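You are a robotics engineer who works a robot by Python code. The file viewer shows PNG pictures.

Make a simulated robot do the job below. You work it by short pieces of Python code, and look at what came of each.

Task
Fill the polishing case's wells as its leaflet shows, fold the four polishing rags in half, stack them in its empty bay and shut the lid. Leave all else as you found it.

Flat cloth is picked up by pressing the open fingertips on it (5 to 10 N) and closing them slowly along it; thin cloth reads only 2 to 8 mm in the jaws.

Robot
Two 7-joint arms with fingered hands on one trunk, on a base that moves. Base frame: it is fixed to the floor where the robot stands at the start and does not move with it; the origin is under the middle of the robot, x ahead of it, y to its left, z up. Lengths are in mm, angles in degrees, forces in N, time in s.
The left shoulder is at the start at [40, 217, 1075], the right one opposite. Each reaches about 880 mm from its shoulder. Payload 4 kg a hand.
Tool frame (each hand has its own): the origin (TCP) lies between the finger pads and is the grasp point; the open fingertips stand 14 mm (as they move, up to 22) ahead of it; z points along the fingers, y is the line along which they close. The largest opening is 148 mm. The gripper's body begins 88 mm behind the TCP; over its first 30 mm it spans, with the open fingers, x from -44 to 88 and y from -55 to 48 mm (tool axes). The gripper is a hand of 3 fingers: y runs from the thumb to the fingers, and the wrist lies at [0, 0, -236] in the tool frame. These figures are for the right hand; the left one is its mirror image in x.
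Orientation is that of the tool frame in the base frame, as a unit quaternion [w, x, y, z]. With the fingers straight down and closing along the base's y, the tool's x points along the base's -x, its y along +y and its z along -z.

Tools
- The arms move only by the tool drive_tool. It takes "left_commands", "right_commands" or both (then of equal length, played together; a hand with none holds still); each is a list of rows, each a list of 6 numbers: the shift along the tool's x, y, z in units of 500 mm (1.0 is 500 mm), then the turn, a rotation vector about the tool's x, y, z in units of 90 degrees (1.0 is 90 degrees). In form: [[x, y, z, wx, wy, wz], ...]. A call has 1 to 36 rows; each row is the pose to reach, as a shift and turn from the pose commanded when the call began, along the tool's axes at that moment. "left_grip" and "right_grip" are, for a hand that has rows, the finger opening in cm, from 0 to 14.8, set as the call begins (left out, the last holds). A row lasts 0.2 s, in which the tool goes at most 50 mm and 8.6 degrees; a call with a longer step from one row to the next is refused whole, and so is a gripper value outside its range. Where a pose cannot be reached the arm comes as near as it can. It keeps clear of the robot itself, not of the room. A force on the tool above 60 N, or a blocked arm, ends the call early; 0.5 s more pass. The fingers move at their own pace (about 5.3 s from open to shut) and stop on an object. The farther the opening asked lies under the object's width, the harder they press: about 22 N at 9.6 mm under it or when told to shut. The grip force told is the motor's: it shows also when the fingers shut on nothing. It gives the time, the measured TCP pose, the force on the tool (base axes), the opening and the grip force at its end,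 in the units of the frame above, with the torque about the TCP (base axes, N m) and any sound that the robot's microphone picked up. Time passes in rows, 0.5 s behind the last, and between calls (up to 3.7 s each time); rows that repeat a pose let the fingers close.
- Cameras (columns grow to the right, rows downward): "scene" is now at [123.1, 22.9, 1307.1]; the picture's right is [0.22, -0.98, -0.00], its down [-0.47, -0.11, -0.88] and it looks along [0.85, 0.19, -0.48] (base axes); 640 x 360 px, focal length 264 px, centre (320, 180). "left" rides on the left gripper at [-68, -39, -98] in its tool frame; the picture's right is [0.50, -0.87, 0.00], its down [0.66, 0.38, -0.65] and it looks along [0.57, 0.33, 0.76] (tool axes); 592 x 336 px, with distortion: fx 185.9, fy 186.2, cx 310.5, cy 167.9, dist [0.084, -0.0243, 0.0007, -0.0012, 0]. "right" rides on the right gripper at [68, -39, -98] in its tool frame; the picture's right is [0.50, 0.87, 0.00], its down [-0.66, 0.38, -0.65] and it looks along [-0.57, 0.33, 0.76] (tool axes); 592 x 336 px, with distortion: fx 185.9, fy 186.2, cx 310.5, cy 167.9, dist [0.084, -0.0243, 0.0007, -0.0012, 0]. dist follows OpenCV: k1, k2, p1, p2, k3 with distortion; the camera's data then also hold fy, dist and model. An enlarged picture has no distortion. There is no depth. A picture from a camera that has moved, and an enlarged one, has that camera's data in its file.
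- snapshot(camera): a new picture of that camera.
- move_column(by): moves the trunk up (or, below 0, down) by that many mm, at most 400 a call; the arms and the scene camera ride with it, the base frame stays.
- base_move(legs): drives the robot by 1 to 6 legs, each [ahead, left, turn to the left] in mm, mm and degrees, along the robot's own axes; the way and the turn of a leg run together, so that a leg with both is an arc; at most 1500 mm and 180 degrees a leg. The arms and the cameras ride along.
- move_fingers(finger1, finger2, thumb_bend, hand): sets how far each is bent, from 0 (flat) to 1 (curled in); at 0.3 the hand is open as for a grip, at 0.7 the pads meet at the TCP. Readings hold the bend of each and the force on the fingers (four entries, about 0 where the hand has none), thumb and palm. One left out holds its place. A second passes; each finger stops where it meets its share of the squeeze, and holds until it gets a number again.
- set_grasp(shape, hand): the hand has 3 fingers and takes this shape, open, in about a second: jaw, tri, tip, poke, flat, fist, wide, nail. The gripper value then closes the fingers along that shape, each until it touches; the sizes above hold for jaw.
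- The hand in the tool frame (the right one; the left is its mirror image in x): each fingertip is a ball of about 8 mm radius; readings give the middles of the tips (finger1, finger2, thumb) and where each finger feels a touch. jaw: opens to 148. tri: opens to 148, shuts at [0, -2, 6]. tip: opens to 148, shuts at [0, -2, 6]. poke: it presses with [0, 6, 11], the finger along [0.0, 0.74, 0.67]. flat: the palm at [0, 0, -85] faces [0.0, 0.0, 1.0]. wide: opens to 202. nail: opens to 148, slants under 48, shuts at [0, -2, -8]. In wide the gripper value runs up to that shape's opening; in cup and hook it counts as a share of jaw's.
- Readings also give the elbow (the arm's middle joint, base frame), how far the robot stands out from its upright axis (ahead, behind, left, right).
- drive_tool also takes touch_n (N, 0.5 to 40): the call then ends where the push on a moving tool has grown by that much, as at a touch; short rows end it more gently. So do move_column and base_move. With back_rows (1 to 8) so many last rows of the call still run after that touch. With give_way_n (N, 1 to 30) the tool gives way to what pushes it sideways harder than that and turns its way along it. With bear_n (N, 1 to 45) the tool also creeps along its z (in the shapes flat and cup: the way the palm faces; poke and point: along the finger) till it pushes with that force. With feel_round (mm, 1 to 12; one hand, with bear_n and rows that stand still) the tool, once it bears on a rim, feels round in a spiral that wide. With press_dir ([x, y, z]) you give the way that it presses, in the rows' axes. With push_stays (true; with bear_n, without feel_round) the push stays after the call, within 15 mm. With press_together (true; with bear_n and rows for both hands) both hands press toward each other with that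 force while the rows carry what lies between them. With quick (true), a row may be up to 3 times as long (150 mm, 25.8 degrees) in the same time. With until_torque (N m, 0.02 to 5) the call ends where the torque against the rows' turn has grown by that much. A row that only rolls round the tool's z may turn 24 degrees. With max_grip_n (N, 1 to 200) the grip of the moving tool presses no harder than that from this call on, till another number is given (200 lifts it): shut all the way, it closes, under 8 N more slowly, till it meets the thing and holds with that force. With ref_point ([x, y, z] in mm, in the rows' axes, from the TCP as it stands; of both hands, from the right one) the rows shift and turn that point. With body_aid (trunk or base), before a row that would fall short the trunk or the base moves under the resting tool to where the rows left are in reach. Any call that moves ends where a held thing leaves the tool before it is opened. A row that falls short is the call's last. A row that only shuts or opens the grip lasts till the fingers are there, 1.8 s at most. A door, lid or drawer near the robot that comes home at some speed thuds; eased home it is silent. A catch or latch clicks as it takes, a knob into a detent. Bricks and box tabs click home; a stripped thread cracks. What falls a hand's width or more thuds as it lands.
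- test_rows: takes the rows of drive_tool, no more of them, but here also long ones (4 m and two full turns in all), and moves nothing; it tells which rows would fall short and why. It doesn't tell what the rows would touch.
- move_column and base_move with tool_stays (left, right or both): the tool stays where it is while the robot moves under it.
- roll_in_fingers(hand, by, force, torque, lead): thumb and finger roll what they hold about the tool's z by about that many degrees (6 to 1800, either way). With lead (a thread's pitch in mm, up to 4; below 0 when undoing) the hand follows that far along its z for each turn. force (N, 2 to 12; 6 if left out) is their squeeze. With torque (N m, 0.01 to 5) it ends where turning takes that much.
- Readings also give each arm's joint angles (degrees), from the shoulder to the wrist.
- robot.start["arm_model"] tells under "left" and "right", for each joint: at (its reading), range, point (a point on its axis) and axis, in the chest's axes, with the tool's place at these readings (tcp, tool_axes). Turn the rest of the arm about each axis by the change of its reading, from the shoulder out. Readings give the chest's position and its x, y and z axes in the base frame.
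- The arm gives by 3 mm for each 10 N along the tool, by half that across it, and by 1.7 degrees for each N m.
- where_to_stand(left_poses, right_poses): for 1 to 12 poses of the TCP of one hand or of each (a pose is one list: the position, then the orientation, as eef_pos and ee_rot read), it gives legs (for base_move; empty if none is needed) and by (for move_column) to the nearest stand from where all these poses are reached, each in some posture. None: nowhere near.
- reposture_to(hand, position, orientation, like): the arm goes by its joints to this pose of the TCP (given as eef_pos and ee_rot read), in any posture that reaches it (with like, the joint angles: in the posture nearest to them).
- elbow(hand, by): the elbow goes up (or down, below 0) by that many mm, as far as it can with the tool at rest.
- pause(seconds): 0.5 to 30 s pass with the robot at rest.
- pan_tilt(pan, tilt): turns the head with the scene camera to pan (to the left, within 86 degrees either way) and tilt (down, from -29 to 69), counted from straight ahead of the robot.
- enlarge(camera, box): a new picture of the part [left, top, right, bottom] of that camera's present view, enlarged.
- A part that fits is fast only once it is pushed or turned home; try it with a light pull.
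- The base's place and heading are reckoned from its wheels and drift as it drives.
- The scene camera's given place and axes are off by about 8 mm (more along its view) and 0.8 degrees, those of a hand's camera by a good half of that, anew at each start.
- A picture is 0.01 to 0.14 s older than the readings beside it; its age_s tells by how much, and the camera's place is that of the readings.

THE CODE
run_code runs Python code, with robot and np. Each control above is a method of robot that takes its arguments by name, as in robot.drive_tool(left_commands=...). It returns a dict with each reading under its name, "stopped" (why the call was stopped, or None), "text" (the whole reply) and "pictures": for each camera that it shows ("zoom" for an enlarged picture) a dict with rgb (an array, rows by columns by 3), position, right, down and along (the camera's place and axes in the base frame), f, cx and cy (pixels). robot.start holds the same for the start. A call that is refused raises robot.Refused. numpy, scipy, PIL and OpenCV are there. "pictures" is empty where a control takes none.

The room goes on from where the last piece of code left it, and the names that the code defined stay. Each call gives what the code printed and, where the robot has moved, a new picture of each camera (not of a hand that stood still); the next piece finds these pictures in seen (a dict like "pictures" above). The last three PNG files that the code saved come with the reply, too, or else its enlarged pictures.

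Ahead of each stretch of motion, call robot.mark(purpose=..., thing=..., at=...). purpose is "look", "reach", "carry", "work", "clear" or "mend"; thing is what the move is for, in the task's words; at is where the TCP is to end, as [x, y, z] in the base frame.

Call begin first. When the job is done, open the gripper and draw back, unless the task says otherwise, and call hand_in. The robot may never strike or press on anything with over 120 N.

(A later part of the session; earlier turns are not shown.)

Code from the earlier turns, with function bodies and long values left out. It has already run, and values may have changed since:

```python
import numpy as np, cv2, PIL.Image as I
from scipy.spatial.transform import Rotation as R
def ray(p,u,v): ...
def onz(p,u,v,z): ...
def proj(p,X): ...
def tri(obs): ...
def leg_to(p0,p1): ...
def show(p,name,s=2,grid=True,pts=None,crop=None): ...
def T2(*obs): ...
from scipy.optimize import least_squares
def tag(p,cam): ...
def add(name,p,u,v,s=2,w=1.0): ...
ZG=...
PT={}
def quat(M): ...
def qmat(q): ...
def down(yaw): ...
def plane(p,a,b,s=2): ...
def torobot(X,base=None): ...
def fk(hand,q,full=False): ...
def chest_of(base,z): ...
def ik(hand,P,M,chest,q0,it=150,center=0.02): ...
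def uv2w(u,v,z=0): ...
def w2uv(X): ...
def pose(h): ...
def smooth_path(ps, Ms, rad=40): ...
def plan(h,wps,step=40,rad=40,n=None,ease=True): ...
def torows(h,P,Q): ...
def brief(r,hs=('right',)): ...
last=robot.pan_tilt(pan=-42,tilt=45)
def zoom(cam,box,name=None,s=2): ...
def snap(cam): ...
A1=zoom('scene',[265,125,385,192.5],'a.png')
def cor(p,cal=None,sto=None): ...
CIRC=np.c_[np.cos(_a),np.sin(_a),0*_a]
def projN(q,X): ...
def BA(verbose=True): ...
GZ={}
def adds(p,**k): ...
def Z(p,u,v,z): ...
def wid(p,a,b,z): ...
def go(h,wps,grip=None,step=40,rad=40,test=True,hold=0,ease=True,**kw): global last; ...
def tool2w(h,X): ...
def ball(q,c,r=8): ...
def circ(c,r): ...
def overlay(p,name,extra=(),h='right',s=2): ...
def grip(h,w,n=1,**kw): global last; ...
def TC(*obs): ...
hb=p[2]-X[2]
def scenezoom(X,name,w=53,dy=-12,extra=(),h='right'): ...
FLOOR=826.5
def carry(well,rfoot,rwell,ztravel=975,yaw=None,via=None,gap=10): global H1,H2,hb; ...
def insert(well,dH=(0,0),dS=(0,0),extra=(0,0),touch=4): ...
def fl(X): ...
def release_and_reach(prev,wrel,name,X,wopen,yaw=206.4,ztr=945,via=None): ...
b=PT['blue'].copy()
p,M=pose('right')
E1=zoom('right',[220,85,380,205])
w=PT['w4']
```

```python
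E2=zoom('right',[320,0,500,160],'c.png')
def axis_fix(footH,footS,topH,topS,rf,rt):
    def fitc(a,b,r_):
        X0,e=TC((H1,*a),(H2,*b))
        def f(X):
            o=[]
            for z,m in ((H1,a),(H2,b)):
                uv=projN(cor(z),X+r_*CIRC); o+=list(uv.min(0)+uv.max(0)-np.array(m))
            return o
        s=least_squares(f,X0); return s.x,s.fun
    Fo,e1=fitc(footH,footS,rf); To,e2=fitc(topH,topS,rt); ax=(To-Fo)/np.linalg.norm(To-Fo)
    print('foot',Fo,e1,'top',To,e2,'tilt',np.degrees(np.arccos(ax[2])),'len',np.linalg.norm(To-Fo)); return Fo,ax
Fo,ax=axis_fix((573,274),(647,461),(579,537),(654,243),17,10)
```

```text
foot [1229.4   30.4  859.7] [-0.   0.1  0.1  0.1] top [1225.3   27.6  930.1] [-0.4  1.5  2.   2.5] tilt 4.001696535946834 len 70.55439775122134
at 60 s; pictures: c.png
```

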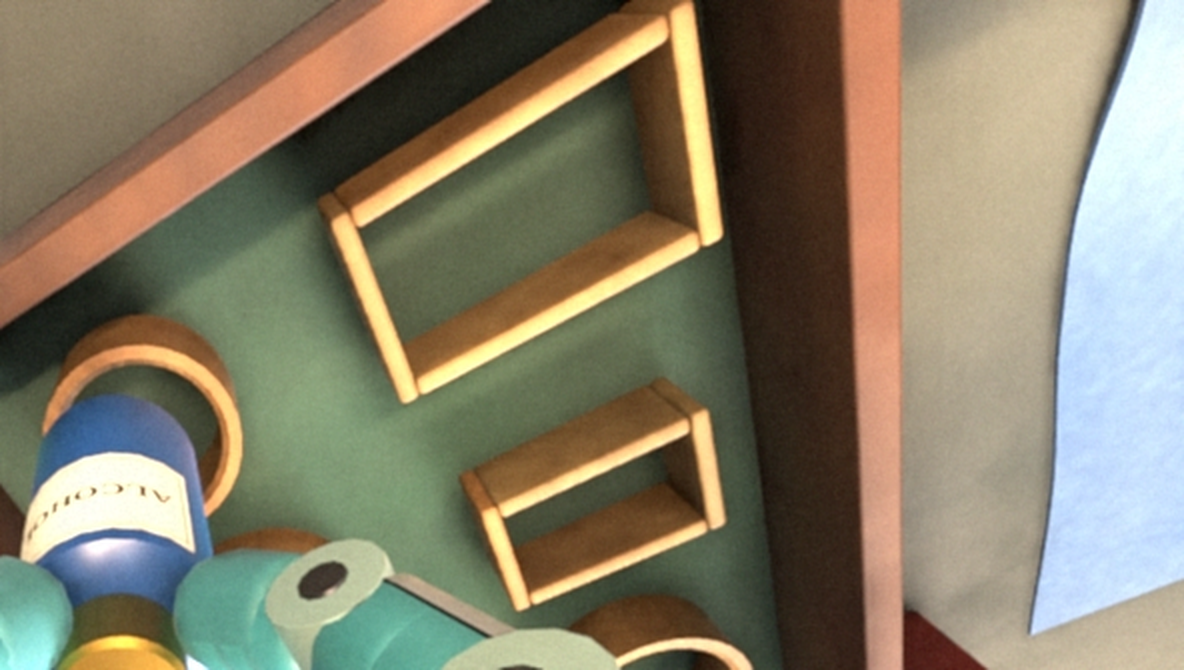

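```python
adds(E2,w8BL=(404,404),w8BR=(328,219),w8FR=(692,0),w8FL=(723,240),w7BL=(516,611),w7BR=(479,512),w7FR=(707,408),w7FL=(725,526))
ZG['well'].update(w8FR=0,w8FL=0,w7FR=0,w7FL=0)
def insert2(well,Fo,Rc,touch=4,target=None):
    p,M=pose('right'); M2=Rc@M; off=Rc@(p-Fo); w=PT[well] if target is None else target
    go('right',[(np.array([w[0],w[1],GZ['well']+7])+off,M2),np.array([w[0],w[1],FLOOR-3])+off],step=5,rad=2,touch_n=touch,ease=False)
    fz=last['right_eef_pos'][2]-off[2]; print('foot z',fz); return fz
def upright(ax):
    v=np.cross(ax,[0,0,1.]); return R.from_rotvec(v/np.linalg.norm(v)*np.arccos(ax[2])).as_matrix()
insert2('w4',Fo,upright(ax))
scenezoom(PT['w4'],'a.png');
```

```text
t 62.9 stopped: stopped in row 8 (right hand): the force on the tool changed by as much as was asked; the commanded pose now lies on the row's line, as far along as the tool got ["right joints allow a turn about the tool's z of: [140.0, -210.0]", "stopped in row 8 (right hand): the force on the tool changed by as much as was asked; the commanded pose now lies on the row's line, as far along as the tool got"]
right pos [1227.5, 26.9, 899.1] uv [ 44.5 477.9 899.1] F [-0.1, 0.1, 0.4] w 24.0 gf 12.2 ff [8.9, 8.8, 0.1, 0.0, 9.0, 0.1] 
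  tips [[15.9, 9.8, 4.9], [-15.1, 9.2, 5.2], [-0.2, -17.5, 4.1]] q [87.1, 53.2, -91.0, 37.2, -119.0, 106.7, 39.6] chest z 1165.6
foot z 827.6711542197068
at 63 s; pictures: scene, right, a.png
```

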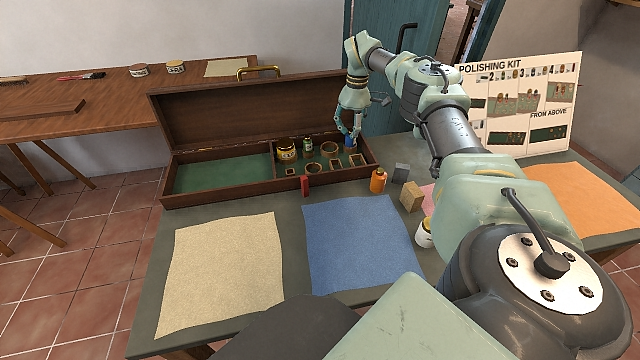

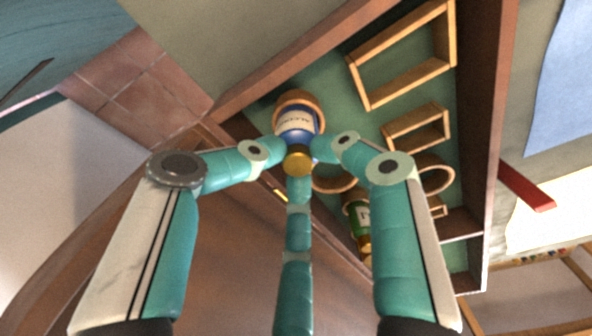

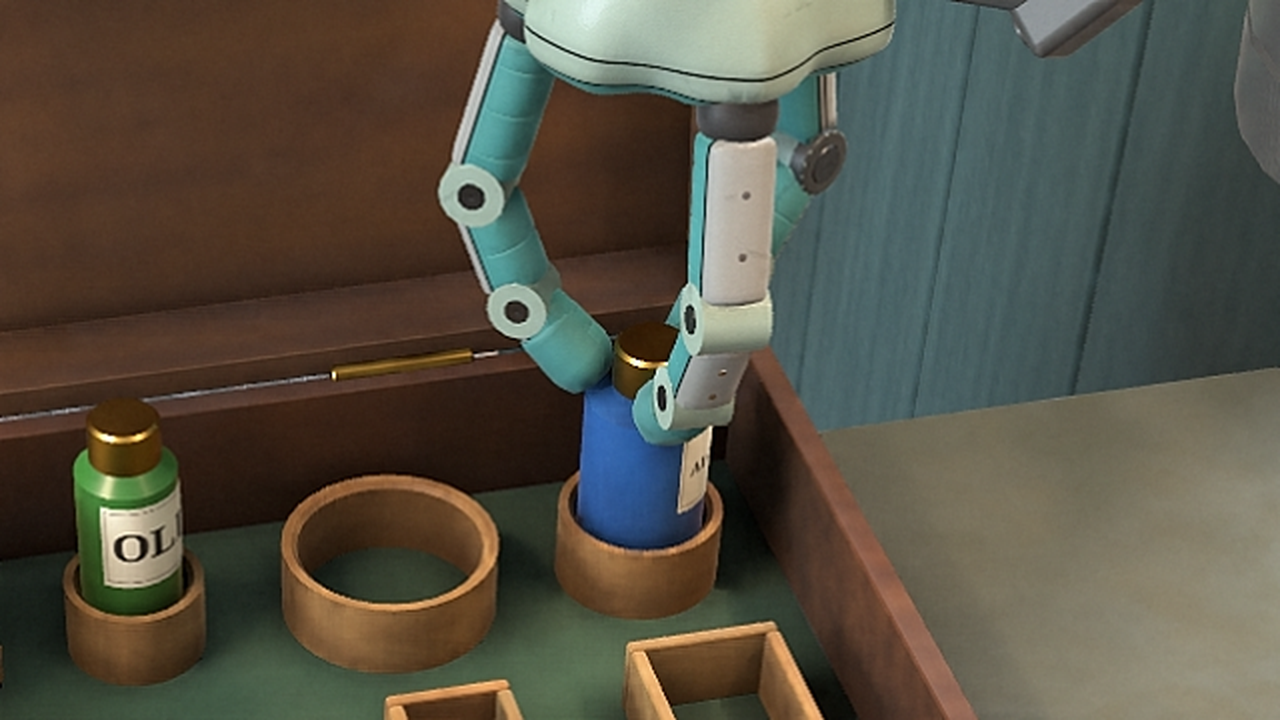

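```python
BA(verbose=['white','w3','w7BL','w7BR','w7FL','w7FR','w8BL','w8BR','w8FL','w8FR'])
X=PT['white'].copy()
p,M=pose('right')
robot.mark(purpose="clear", thing="blue bottle", at=fl([p[0],p[1],945]))
grip('right',38)
robot.mark(purpose="reach", thing="white jar", at=fl(X))
go('right',[[p[0],p[1],945],([X[0],X[1],945],down(206.4)),X-[0,0,0.5]],grip=66,step=36,rad=25)
E3=zoom('right',[220,75,380,205]); overlay(E3,'a.png',[circ(X,21.6)])
grip('right',28,n=4,max_grip_n=16);
```

```text
scene [-2.26, -2.06, -14.11, -0.2, -0.84, 0.17] +- [1.01, 1.09, 0.98, 0.09, 0.08, 0.05]
left [0.08, -0.48, -7.24, 0.12, -0.07, -0.26] +- [1.75, 1.84, 1.66, 0.24, 0.21, 0.19]
right [8.19, -2.19, 5.82, 0.31, -0.12, -0.12] +- [0.43, 0.57, 1.21, 0.06, 0.07, 0.03]
{'table': 818.0, 'well': 847.0, 'hinge': 869.6, 'tan': 880.6, 'rim': 867.2, 'greyt': 880.9} {0: [-2.37, -0.37, 0.08], 1: [0.0, 0.0, 0.0]}
w3 [1157.1   30.8  847.1] [0.8 0.8 1.4] [0.4, 0.9, 0.5, 0.0, 0.2]
w7BL [1137.3  -29.4  846.9] [0.7 0.5 1.3] [0.1, 0.4, 0.9, 0.5, 0.5]
w7BR [1169.7  -31.2  846.9] [0.7 0.5 1.3] [0.4, 0.9, 0.8, 0.2, 0.5]
w7FL [1134.   -78.9  847. ] [1.1 0.5 1.4] [0.0]
w7FR [1166.7  -81.   847. ] [1.  0.5 1.4] [0.0]
w8BL [1203.8  -26.5  846.8] [0.7 0.5 1.3] [0.5, 0.2, 1.9, 0.3, 0.4, 0.3]
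w8BR [1244.   -28.8  846.9] [0.7 0.6 1.4] [0.1, 0.4, 0.9, 0.5, 0.7]
w8FL [1199.5  -90.   847. ] [0.9 0.5 1.4] [0.0]
w8FR [1239.6  -92.4  847. ] [0.7 0.5 1.4] [0.0]
white [1286.8 -345.9  885.4] [0.7 0.7 1.4] [0.4, 0.5, 0.2]
t 63.8 stopped: None ["right joints allow a turn about the tool's z of: [140.0, -210.0]"]
right pos [1227.6, 27.3, 899.1] uv [ 44.6 478.3 899.1] F [0.2, 0.4, 0.1] w 37.6 gf 0.0 ff [0.0, 0.0, 0.0, 0.0, 0.1, 0.0] 
  tips [[23.6, 13.9, 5.9], [-24.0, 13.9, 5.9], [0.7, -27.9, 5.4]] q [87.1, 53.2, -91.0, 37.2, -119.0, 106.6, 39.6] chest z 1165.6
t 68.1 stopped: None ["right joints allow a turn about the tool's z of: [120.0, -270.0]"]
right pos [1286.8, -346.6, 884.7] uv [127.1 108.9 884.7] F [0.1, 0.2, 0.3] w 65.1 gf 0.1 ff [0.0, 0.0, 0.0, 0.0, 0.1, 0.0] 
  tips [[34.8, 21.0, 5.7], [-36.4, 20.1, 6.1], [0.4, -40.9, 6.4]] q [93.0, 114.6, -102.6, 138.7, -129.3, 101.2, 83.0] chest z 1165.5
t 69.9 stopped: None ["right joints allow a turn about the tool's z of: [120.0, -270.0]"]
right pos [1286.9, -346.4, 884.4] uv [127.2 109.1 884.4] F [-0.1, -0.1, 0.6] w 38.1 gf 16.2 ff [14.0, 13.5, 0.0, 0.0, 14.7, 0.1] 
  tips [[22.8, 14.5, 5.3], [-22.4, 13.0, 5.6], [-0.4, -24.9, 6.0]] q [93.0, 114.6, -102.7, 138.7, -129.3, 101.2, 83.0] chest z 1165.5
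at 70 s; pictures: scene, right, a.png
```

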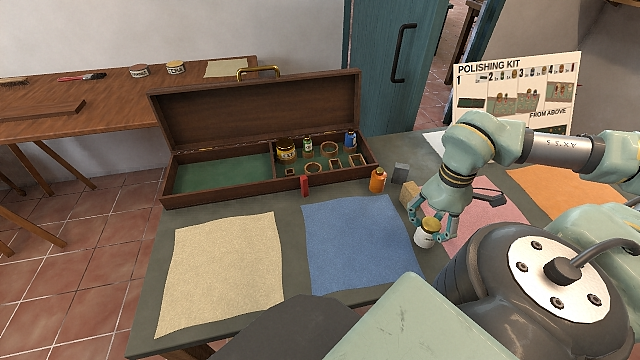

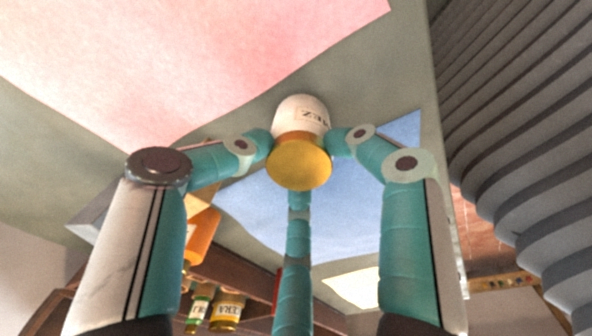

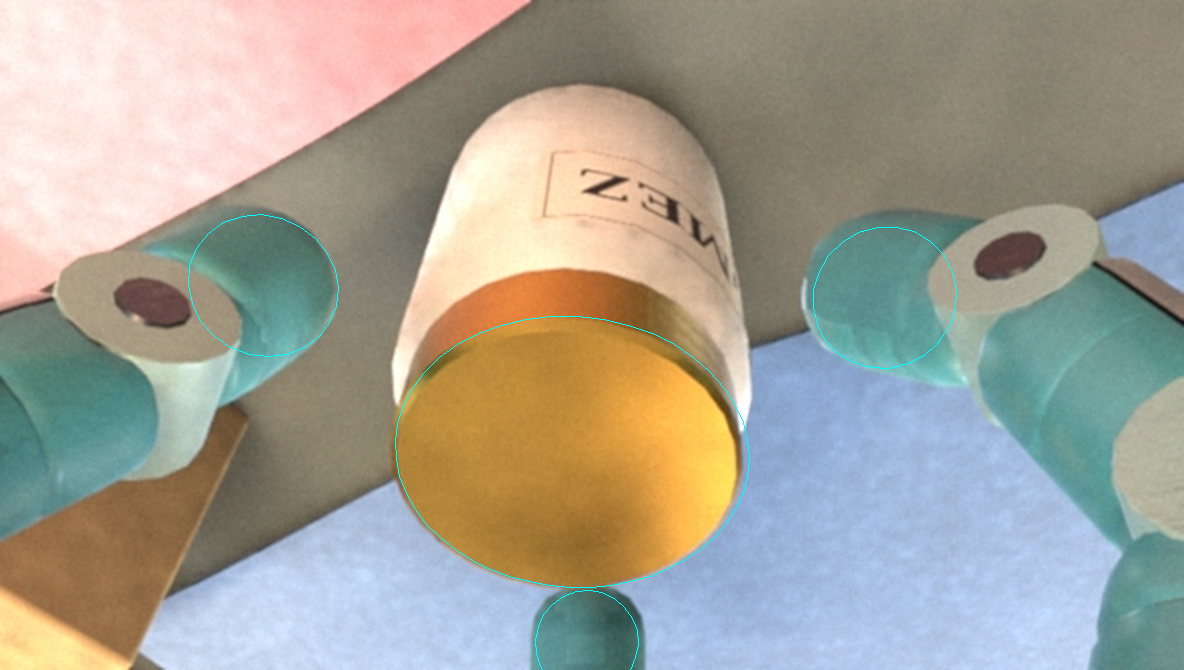

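```python
w=PT['w3']
robot.mark(purpose="carry", thing="white jar", at=fl([w[0],w[1],893]))
carry('w3',23.6,29.4,ztravel=985)
```

```text
t 74.5 stopped: None ["right joints allow a turn about the tool's z of: [130.0, -230.0]"]
right pos [1157.8, 30.1, 923.5] uv [-25.3 476.8 923.5] F [0.1, 0.8, -1.0] w 37.1 gf 15.7 ff [14.7, 14.1, 0.0, 0.0, 15.4, 0.1] 
  tips [[24.2, 14.3, 5.5], [-23.2, 13.5, 5.9], [-0.4, -24.9, 6.0]] q [86.1, 50.5, -81.5, 48.9, -132.8, 112.7, 50.8] chest z 1165.6
pred foot [1158.1   30.3  857.1] [array([599., 296.]), array([644., 476.])]
at 75 s; pictures: scene, right, a.png, b.png
```

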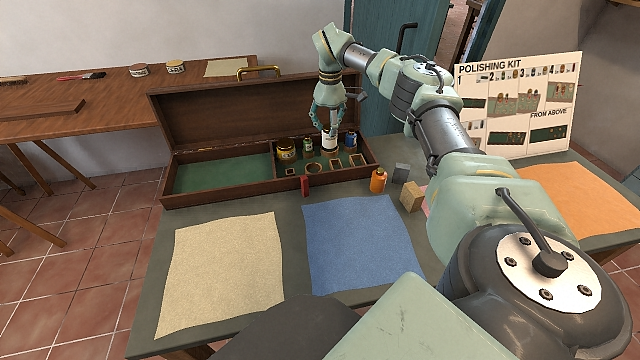

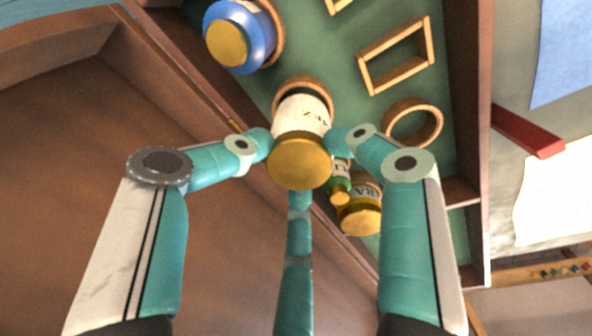

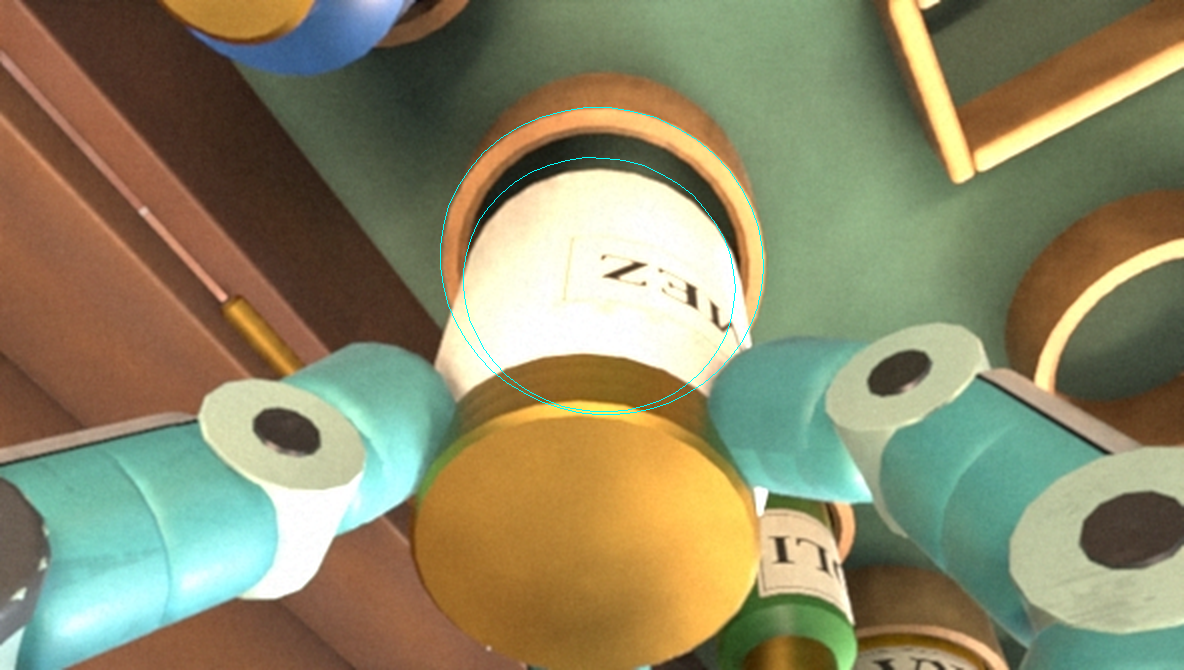

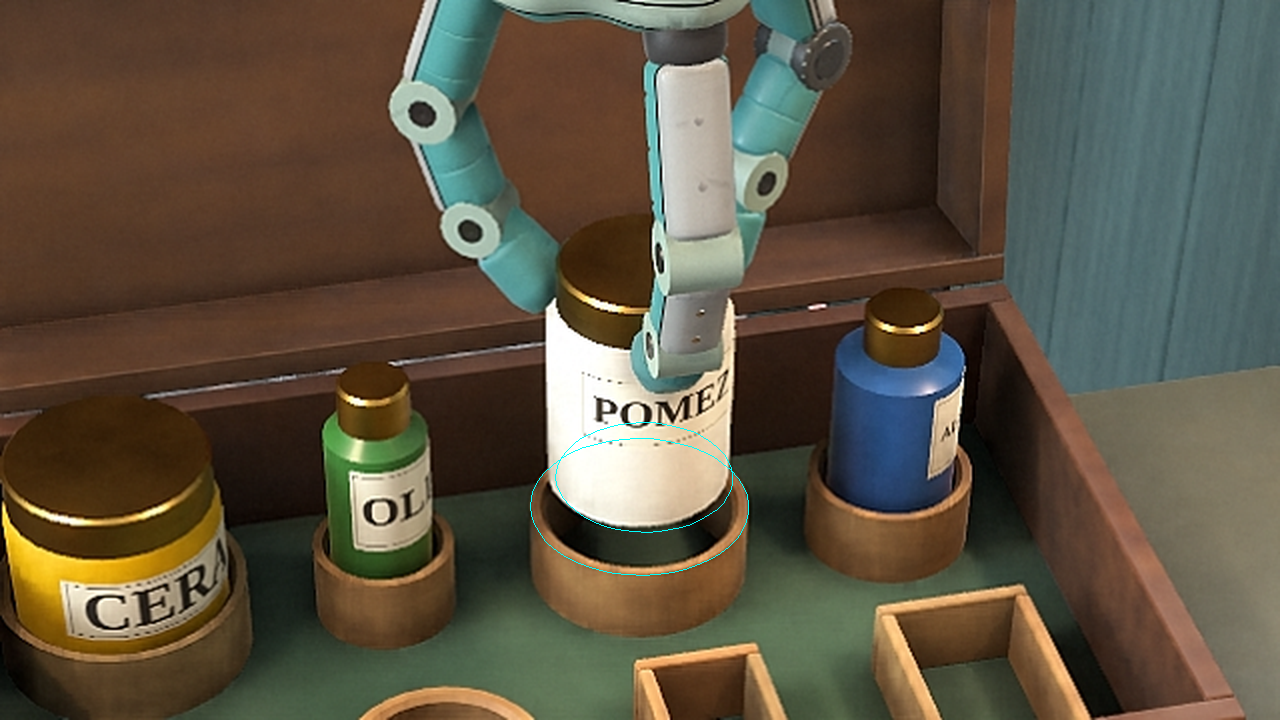

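```python
fz=insert('w3',(0,12),(-4,-6))
assert fz<829
X=PT['orange'].copy()
p,M=pose('right')
robot.mark(purpose="clear", thing="white jar", at=fl([p[0],p[1],945]))
grip('right',54)
go('right',[[p[0],p[1],918]],step=20,ease=False)
robot.mark(purpose="reach", thing="orange bottle", at=fl(X))
go('right',[[p[0],p[1]-10,945],([X[0],X[1],945],down(206.4)),X+[0,0,0.5]],grip=40,step=32,rad=25)
E3=zoom('right',[220,75,380,205]); overlay(E3,'a.png',[circ(X,11.2)])
grip('right',8,n=4,max_grip_n=14);
```

```text
foot [1157.    30.9  858.9] [0.1, 0.1] shift [ 0.1 -0. ]
t 76.8 stopped: stopped in row 7 (right hand): the force on the tool changed by as much as was asked; the commanded pose now lies on the row's line, as far along as the tool got ["right joints allow a turn about the tool's z of: [130.0, -230.0]", "stopped in row 7 (right hand): the force on the tool changed by as much as was asked; the commanded pose now lies on the row's line, as far along as the tool got"]
right pos [1157.0, 29.9, 891.6] uv [-26.1 476.5 891.6] F [1.1, -0.2, 0.9] w 37.1 gf 16.0 ff [15.0, 14.1, 0.0, 0.0, 16.4, 0.0] 
  tips [[23.8, 13.5, 4.1], [-21.5, 13.0, 5.9], [-0.2, -26.6, 6.0]] q [82.1, 50.1, -79.9, 48.3, -131.7, 108.6, 52.6] chest z 1165.5
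foot z 825.1828877728948
t 77.9 stopped: None ["right joints allow a turn about the tool's z of: [130.0, -230.0]"]
right pos [1157.5, 30.2, 891.2] uv [-25.6 476.8 891.2] F [0.3, 0.4, 0.4] w 53.4 gf 0.0 ff [0.0, 0.1, 0.0, 0.0, 0.0, 0.1] 
  tips [[30.1, 17.1, 5.6], [-29.9, 17.3, 6.5], [-0.1, -35.4, 5.6]] q [82.0, 50.1, -79.9, 48.1, -131.6, 108.5, 52.5] chest z 1165.6
t 78.9 stopped: None ["right joints allow a turn about the tool's z of: [130.0, -220.0]"]
right pos [1156.7, 30.0, 918.2] uv [-26.4 476.6 918.2] F [-0.1, 0.0, -0.7] w 53.4 gf 0.0 ff [0.0, 0.1, 0.0, 0.0, 0.0, 0.1] 
  tips [[30.1, 17.1, 5.6], [-29.6, 17.4, 6.4], [-0.1, -35.4, 5.6]] q [85.5, 50.4, -81.4, 48.8, -132.4, 111.9, 51.2] chest z 1165.6
t 82.4 stopped: None ["right joints allow a turn about the tool's z of: [90.0, -250.0]"]
right pos [1243.6, -156.1, 891.2] uv [ 72.  296.3 891.2] F [0.3, 0.4, 0.5] w 38.7 gf 0.0 ff [0.0, 0.0, 0.0, 0.0, 0.0, 0.1] 
  tips [[23.7, 14.0, 5.7], [-23.9, 13.2, 6.9], [0.3, -28.0, 5.3]] q [74.0, 85.7, -79.7, 104.9, -124.2, 101.9, 77.2] chest z 1165.6
t 84.1 stopped: None ["right joints allow a turn about the tool's z of: [90.0, -250.0]"]
right pos [1243.0, -156.3, 893.0] uv [ 71.5 296.1 893. ] F [0.1, -0.2, 3.5] w 21.3 gf 13.9 ff [15.6, 13.6, 0.0, 0.0, 13.0, 0.1] 
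  tips [[18.8, 11.0, 7.1], [-17.1, 9.8, 6.7], [0.0, -20.3, 6.2]] q [74.1, 85.7, -79.6, 104.8, -124.2, 102.1, 76.9] chest z 1165.6
at 84 s; pictures: scene, right, a.png
```

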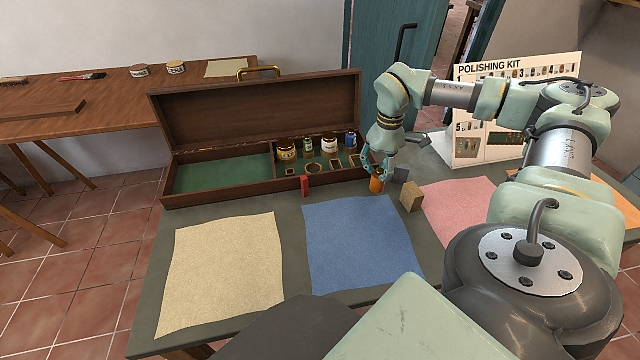

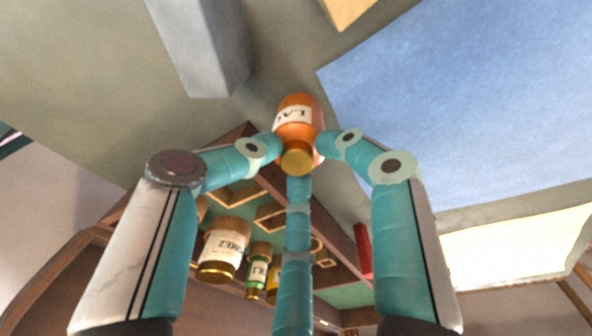

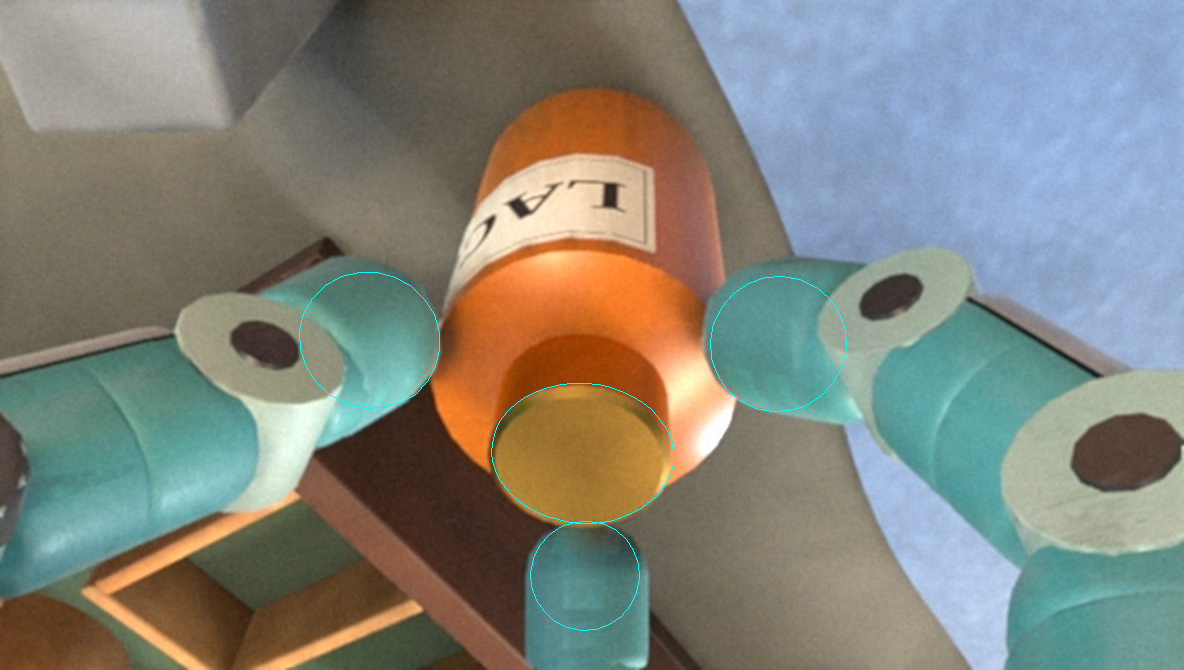

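```python
w=PT['w6']
robot.mark(purpose="carry", thing="orange bottle", at=fl([w[0],w[1],899]))
p,M=pose('right')
go('right',[[p[0],p[1],p[2]+8]],step=2,ease=False)
E3=zoom('right',[220,75,380,205]); p,M=pose('right'); overlay(E3,'a.png',[circ([p[0],p[1],p[2]-2],11.2)])
scenezoom(X,'b.png',dy=0);
```

```text
t 85.8 stopped: None ["right joints allow a turn about the tool's z of: [90.0, -250.0]"]
right pos [1243.9, -156.4, 899.3] uv [ 72.4 296.  899.3] F [-0.1, 0.6, -1.9] w 22.1 gf 14.1 ff [11.4, 11.5, 0.0, 0.0, 11.5, 0.1] 
  tips [[18.8, 11.0, 7.1], [-17.1, 9.8, 6.7], [0.0, -20.3, 6.2]] q [74.7, 85.9, -79.0, 105.1, -124.6, 103.7, 76.4] chest z 1165.6
at 86 s; pictures: scene, right, a.png, b.png
```

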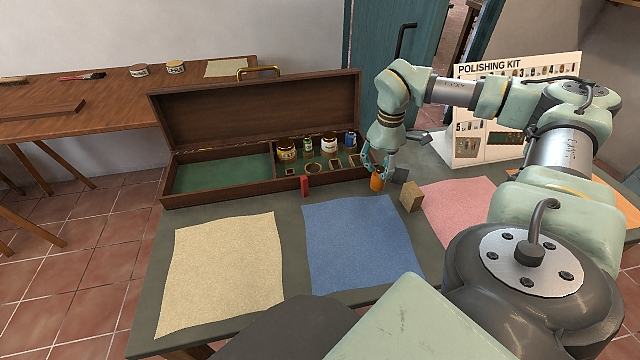

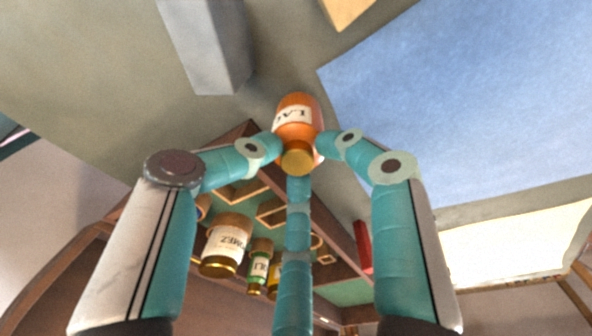

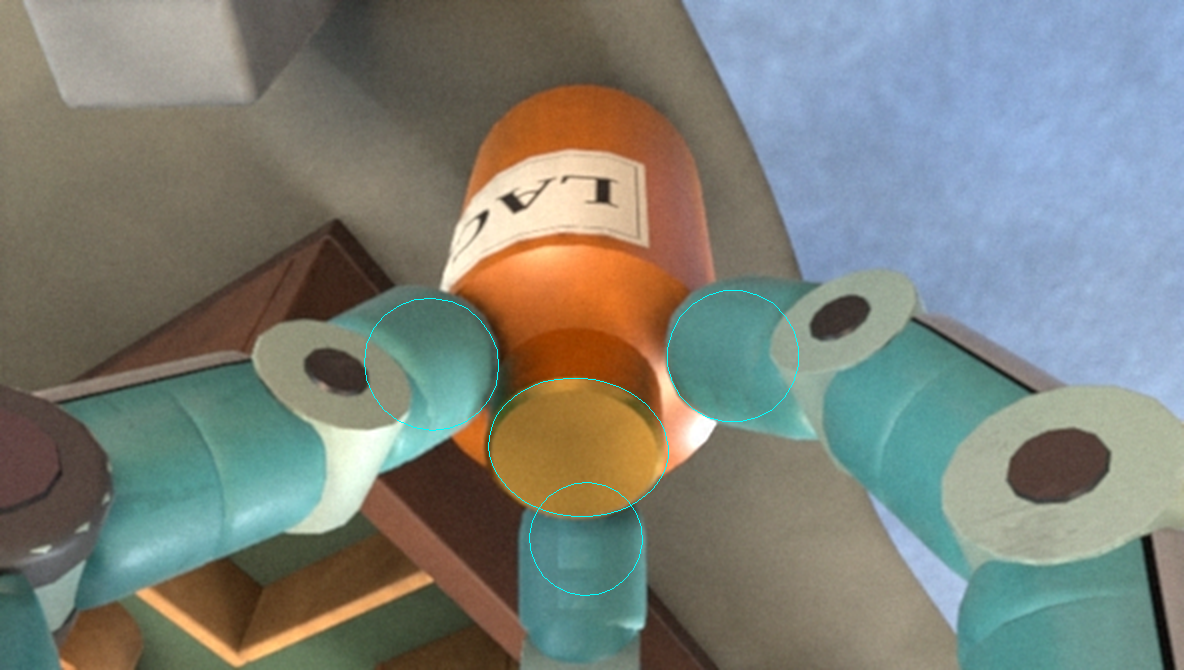

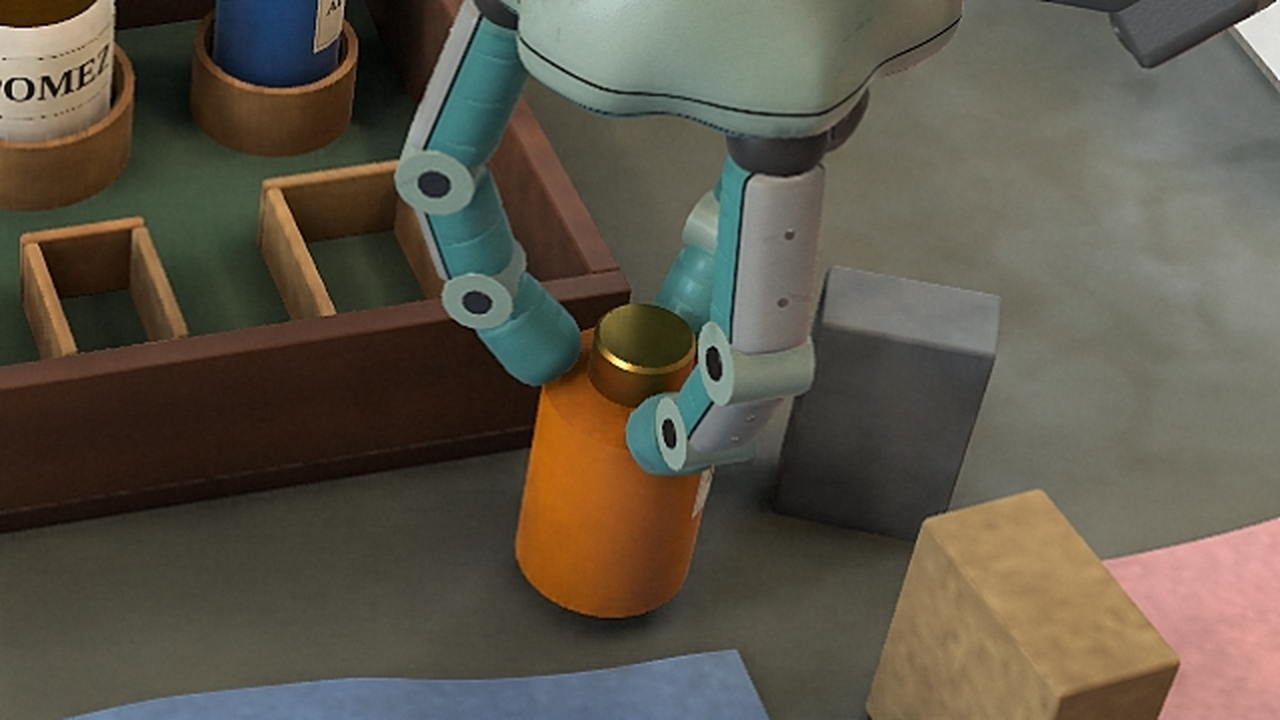

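```python
def carry(well,rfoot,rwell,ztravel=975,yaw=None,via=None,gap=10,hb_=None,step=40):
    global hb,H1,H2
    p,M=pose('right'); hb=hb_ or p[2]-GZ['table']; w=PT[well]; zh=GZ['well']+gap+hb
    M2=down(206.4 if yaw is None else yaw)
    go('right',[[p[0],p[1],ztravel]]+(via or [])+[([w[0],w[1],ztravel],M2),[w[0],w[1],zh]],step=step,rad=25)
    p,M=pose('right'); foot=p+M[:,2]*hb
    H1=zoom('right',[220,60,380,190]); ex=[circ(foot,rfoot),circ(w,rwell)] if rfoot else []
    show(cor(H1),'a.png',pts=ex); H2=scenezoom(w,'b.png',extra=ex)
    print('pred foot',foot,[(2*proj(cor(z),foot)).round(0) for z in (H1,H2)])
carry('w6',20.5,25.9,ztravel=964,hb_=74,step=32)
```

```text
t 88.4 stopped: None ["right joints allow a turn about the tool's z of: [110.0, -250.0]"]
right pos [1081.7, -51.4, 931.0] uv [-96.1 390.6 931. ] F [0.3, -0.2, -0.4] w 21.9 gf 14.3 ff [13.8, 13.5, 0.1, 0.0, 13.8, 0.0] 
  tips [[18.8, 11.0, 7.1], [-17.3, 8.8, 6.6], [0.0, -20.3, 6.2]] q [82.9, 55.9, -77.6, 80.8, -134.7, 117.9, 74.3] chest z 1165.7
pred foot [1081.7  -51.6  857. ] [array([600., 278.]), array([639., 477.])]
at 88 s; pictures: scene, right, a.png, b.png
```

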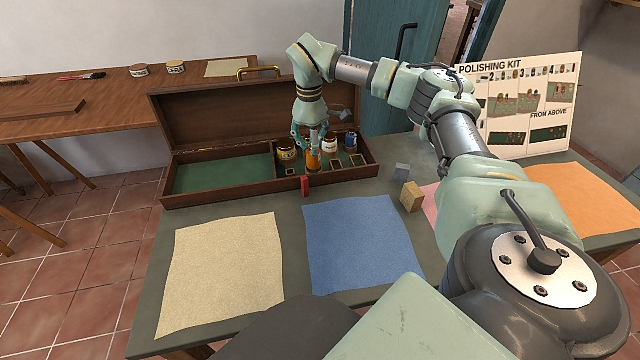

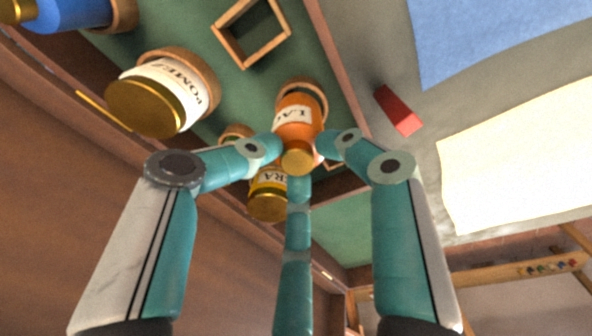

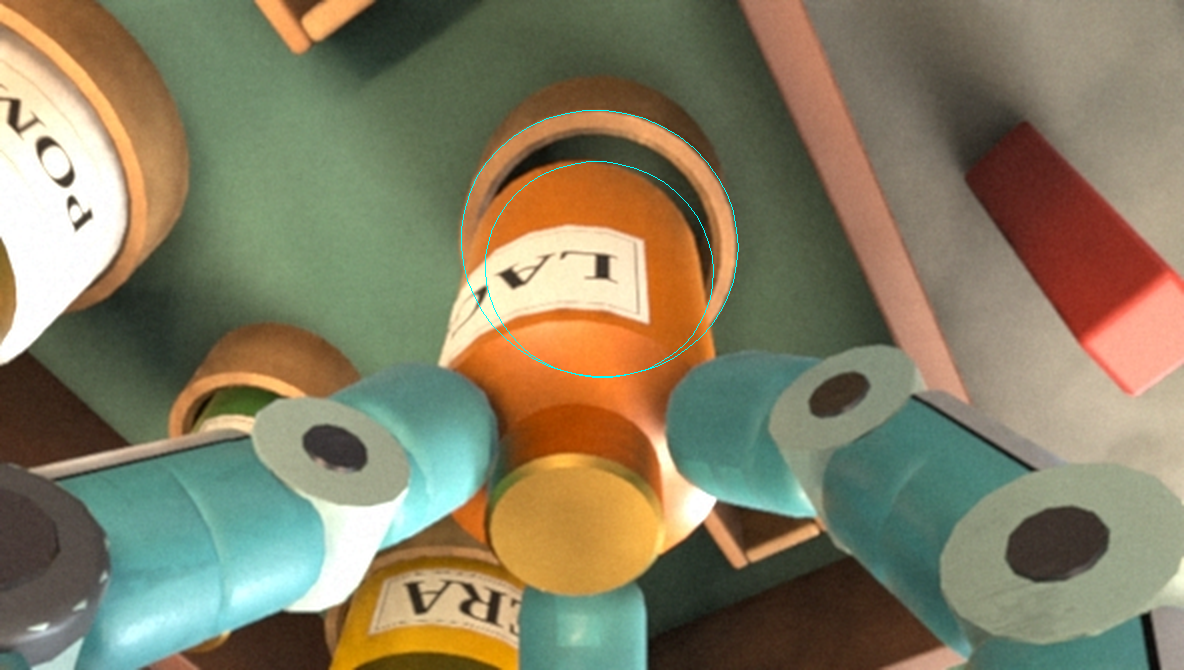

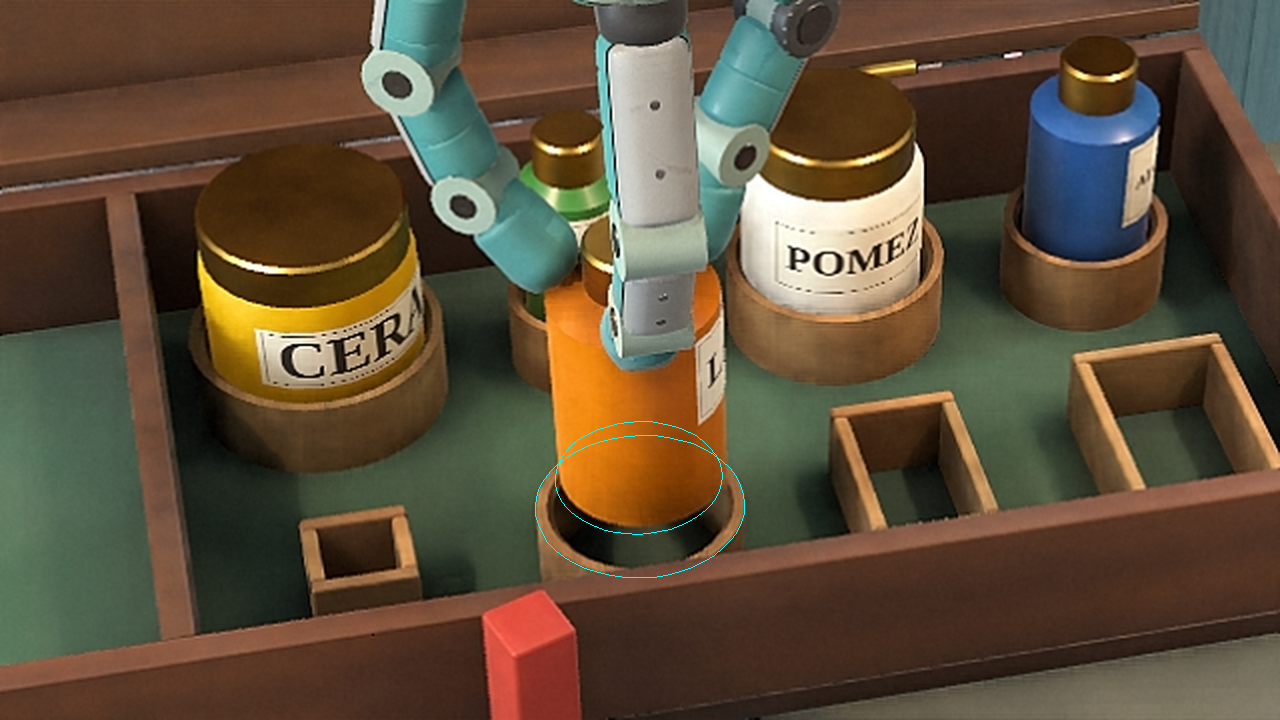

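```python
G1=zoom('right',[350,60,450,150],'b.png'); G2=H2
fz=insert('w6',(-12,0),(4,-8))
scenezoom(PT['w6'],'a.png');
```

```text
foot [1083.2  -50.   857.9] [0.0, 0.0] shift [-1.3 -1.3]
t 90.5 stopped: stopped in row 7 (right hand): the force on the tool changed by as much as was asked; the commanded pose now lies on the row's line, as far along as the tool got ["right joints allow a turn about the tool's z of: [110.0, -260.0]", "stopped in row 7 (right hand): the force on the tool changed by as much as was asked; the commanded pose now lies on the row's line, as far along as the tool got"]
right pos [1079.7, -52.3, 901.1] uv [-98.1 389.6 901.1] F [0.8, -0.2, 0.6] w 21.9 gf 13.8 ff [14.5, 13.8, 0.1, 0.0, 14.3, 0.0] 
  tips [[18.8, 11.0, 7.1], [-17.3, 8.8, 6.6], [0.0, -20.3, 6.2]] q [78.8, 55.6, -76.6, 80.7, -134.4, 114.0, 76.3] chest z 1165.7
foot z 827.1
at 91 s; pictures: scene, right, b.png, a.png
```

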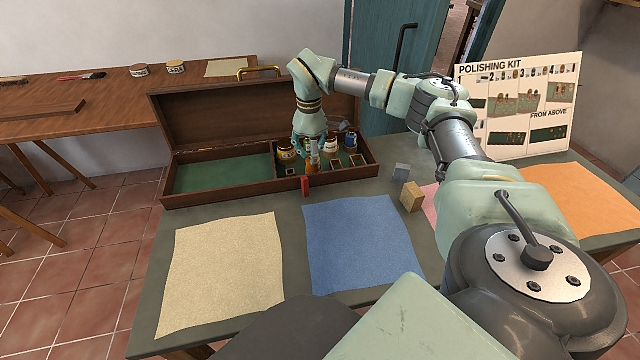

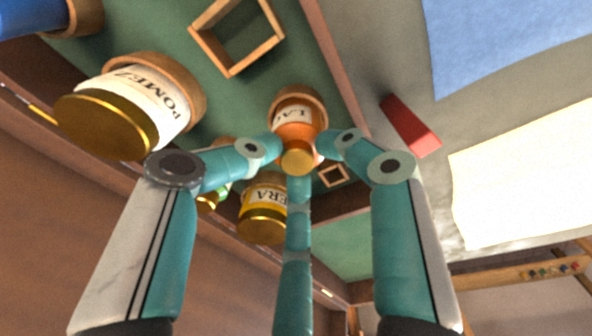

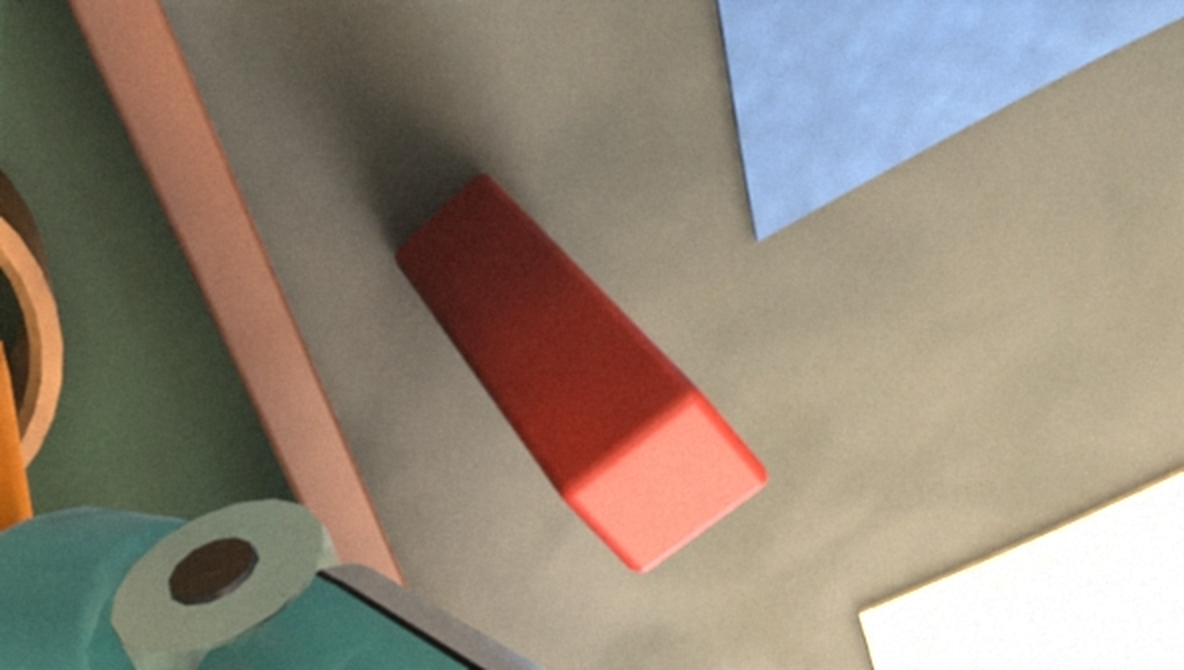

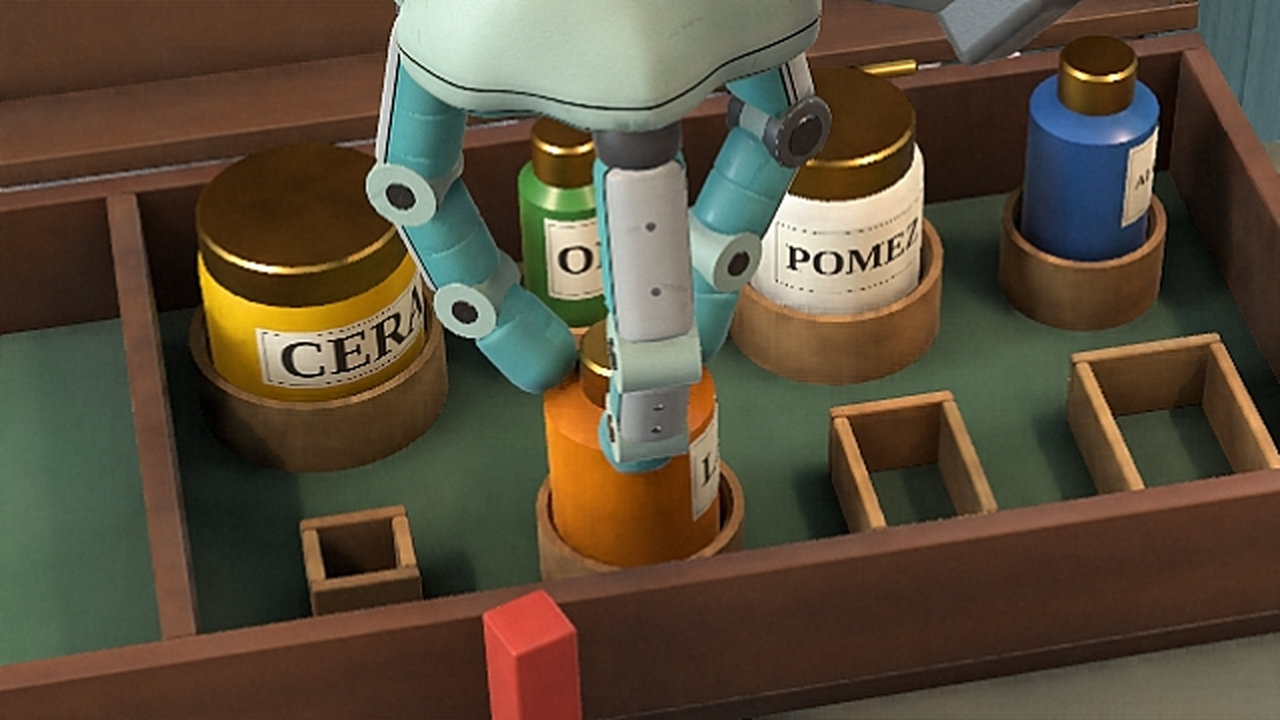

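```python
adds(G1,redBR=(561,497),redFR=(695,388),redFL=(770,477),redBL=(640,577),bBLrag=(758,241),cBRrag=(859,612))
adds(G2,redBL=(483,614),redBR=(542,588),redFR=(577,628),redFL=(517,657))
adds(A1,redBL=(381,547),redBR=(433,525),redFR=(463,560),redFL=(410,584))
ZG['redt']=dict(redBL=0,redBR=0,redFR=0,redFL=0,red=0)
BA(verbose=['red','redBL','redBR','redFR','redFL','w5'])
def rect(n):
    BL,BR,FR,FL=[PT[n+k] for k in ('BL','BR','FR','FL')]
    a=(BR-BL+FR-FL)/2; b=(BL-FL+BR-FR)/2; la,lb=np.linalg.norm(a[:2]),np.linalg.norm(b[:2])
    d=a[:2]*la+np.array([b[1],-b[0]])*lb
    c=(BL+BR+FR+FL)/4; ang=np.degrees(np.arctan2(d[1],d[0])); print(n,c,'size',round(la,1),round(lb,1),'angle',round(ang,1)); return c,ang
for n in ('grey','tan','w7','w8'): rect(n)
X,ang=rect('red')
p,M=pose('right')
robot.mark(purpose="clear", thing="orange bottle", at=fl([p[0],p[1],940]))
grip('right',36)
robot.mark(purpose="reach", thing="red stick", at=fl(X-[0,0,4]))
go('right',[[p[0],p[1],938],([X[0],X[1],938],down(ang+180)),X-[0,0,4]],step=28,rad=20)
E3=zoom('right',[220,75,380,205]); overlay(E3,'a.png',[[PT['red'+k] for k in ('BL','BR','FR','FL','BL')]])
grip('right',2,n=4,max_grip_n=10);
E3=zoom('right',[220,75,380,205]); overlay(E3,'b.png',[[PT['red'+k] for k in ('BL','BR','FR','FL','BL')]])
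```

```text
scene [-2.43, -1.88, -14.1, -0.18, -0.83, 0.16] +- [0.98, 1.08, 0.92, 0.09, 0.08, 0.05]
left [-0.06, -0.64, -7.06, 0.13, -0.08, -0.25] +- [1.75, 1.84, 1.64, 0.24, 0.21, 0.19]
right [8.18, -2.19, 5.83, 0.31, -0.13, -0.12] +- [0.42, 0.57, 1.18, 0.05, 0.07, 0.03]
{'table': 817.6, 'well': 847.1, 'hinge': 869.6, 'tan': 880.5, 'rim': 867.1, 'greyt': 880.9, 'redt': 889.0} {0: [-2.29, -0.39, 0.08], 1: [0.0, 0.0, 0.0]}
red [1038.9 -125.5  889.1] [0.7 0.6 1.3] [0.3, 0.5, 0.1, 0.4]
redBL [1029.6 -119.9  889. ] [0.7 0.5 1.2] [0.3, 0.1, 0.3]
redBR [1044.  -115.7  889. ] [0.7 0.5 1.2] [0.1, 0.3, 0.4]
redFL [1033.9 -134.6  888.8] [0.7 0.5 1.2] [0.2, 0.2, 0.3]
redFR [1048.5 -130.4  889.2] [0.7 0.5 1.2] [0.4, 0.6, 0.4]
w5 [1012.2  -47.3  846.9] [0.7 0.5 1.3] [0.2, 0.9, 0.8, 0.6, 0.5]
grey [1316.5 -149.6  880.9] size 39.5 21.3 angle -31.8
tan [1303.  -236.7  880.5] size 29.1 53.2 angle 3.3
w7 [1151.9  -55.1  847. ] size 32.6 49.7 angle -3.6
w8 [1221.7  -59.4  847. ] size 40.2 63.7 angle -3.8
red [1039.  -125.1  889. ] size 15.0 15.4 angle 16.4
t 91.5 stopped: None ["right joints allow a turn about the tool's z of: [110.0, -260.0]"]
right pos [1079.7, -52.4, 901.5] uv [-98.1 389.5 901.5] F [0.3, 0.2, 0.2] w 35.8 gf 0.0 ff [0.0, 0.0, 0.0, 0.1, 0.0, 0.0] 
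  tips [[23.2, 13.2, 6.0], [-22.6, 12.6, 6.2], [0.3, -25.5, 5.7]] q [78.9, 55.6, -76.6, 80.8, -134.5, 114.0, 76.4] chest z 1165.7
t 93.4 stopped: None ["right joints allow a turn about the tool's z of: [90.0, -290.0]"]
right pos [1039.3, -125.9, 885.0] uv [-133.8  313.6  885. ] F [-0.2, 0.6, 0.5] w 36.2 gf 0.1 ff [0.0, 0.0, 0.1, 0.0, 0.0, 0.0] 
  tips [[23.2, 13.2, 6.0], [-22.6, 12.6, 6.2], [0.3, -25.5, 5.7]] q [72.5, 56.8, -72.5, 99.9, -137.6, 115.6, 102.4] chest z 1165.7
t 95.4 stopped: None ["right joints allow a turn about the tool's z of: [90.0, -290.0]"]
right pos [1039.5, -125.9, 884.7] uv [-133.6  313.6  884.7] F [0.0, 0.7, 0.5] w 16.2 gf 10.5 ff [8.3, 8.9, 0.0, 0.0, 7.7, 0.0] 
  tips [[12.1, 7.4, 5.1], [-15.0, 8.3, 4.7], [-0.2, -14.1, 4.7]] q [72.4, 56.8, -72.5, 99.9, -137.6, 115.6, 102.4] chest z 1165.7
at 95 s; pictures: scene, right, a.png, b.png
```

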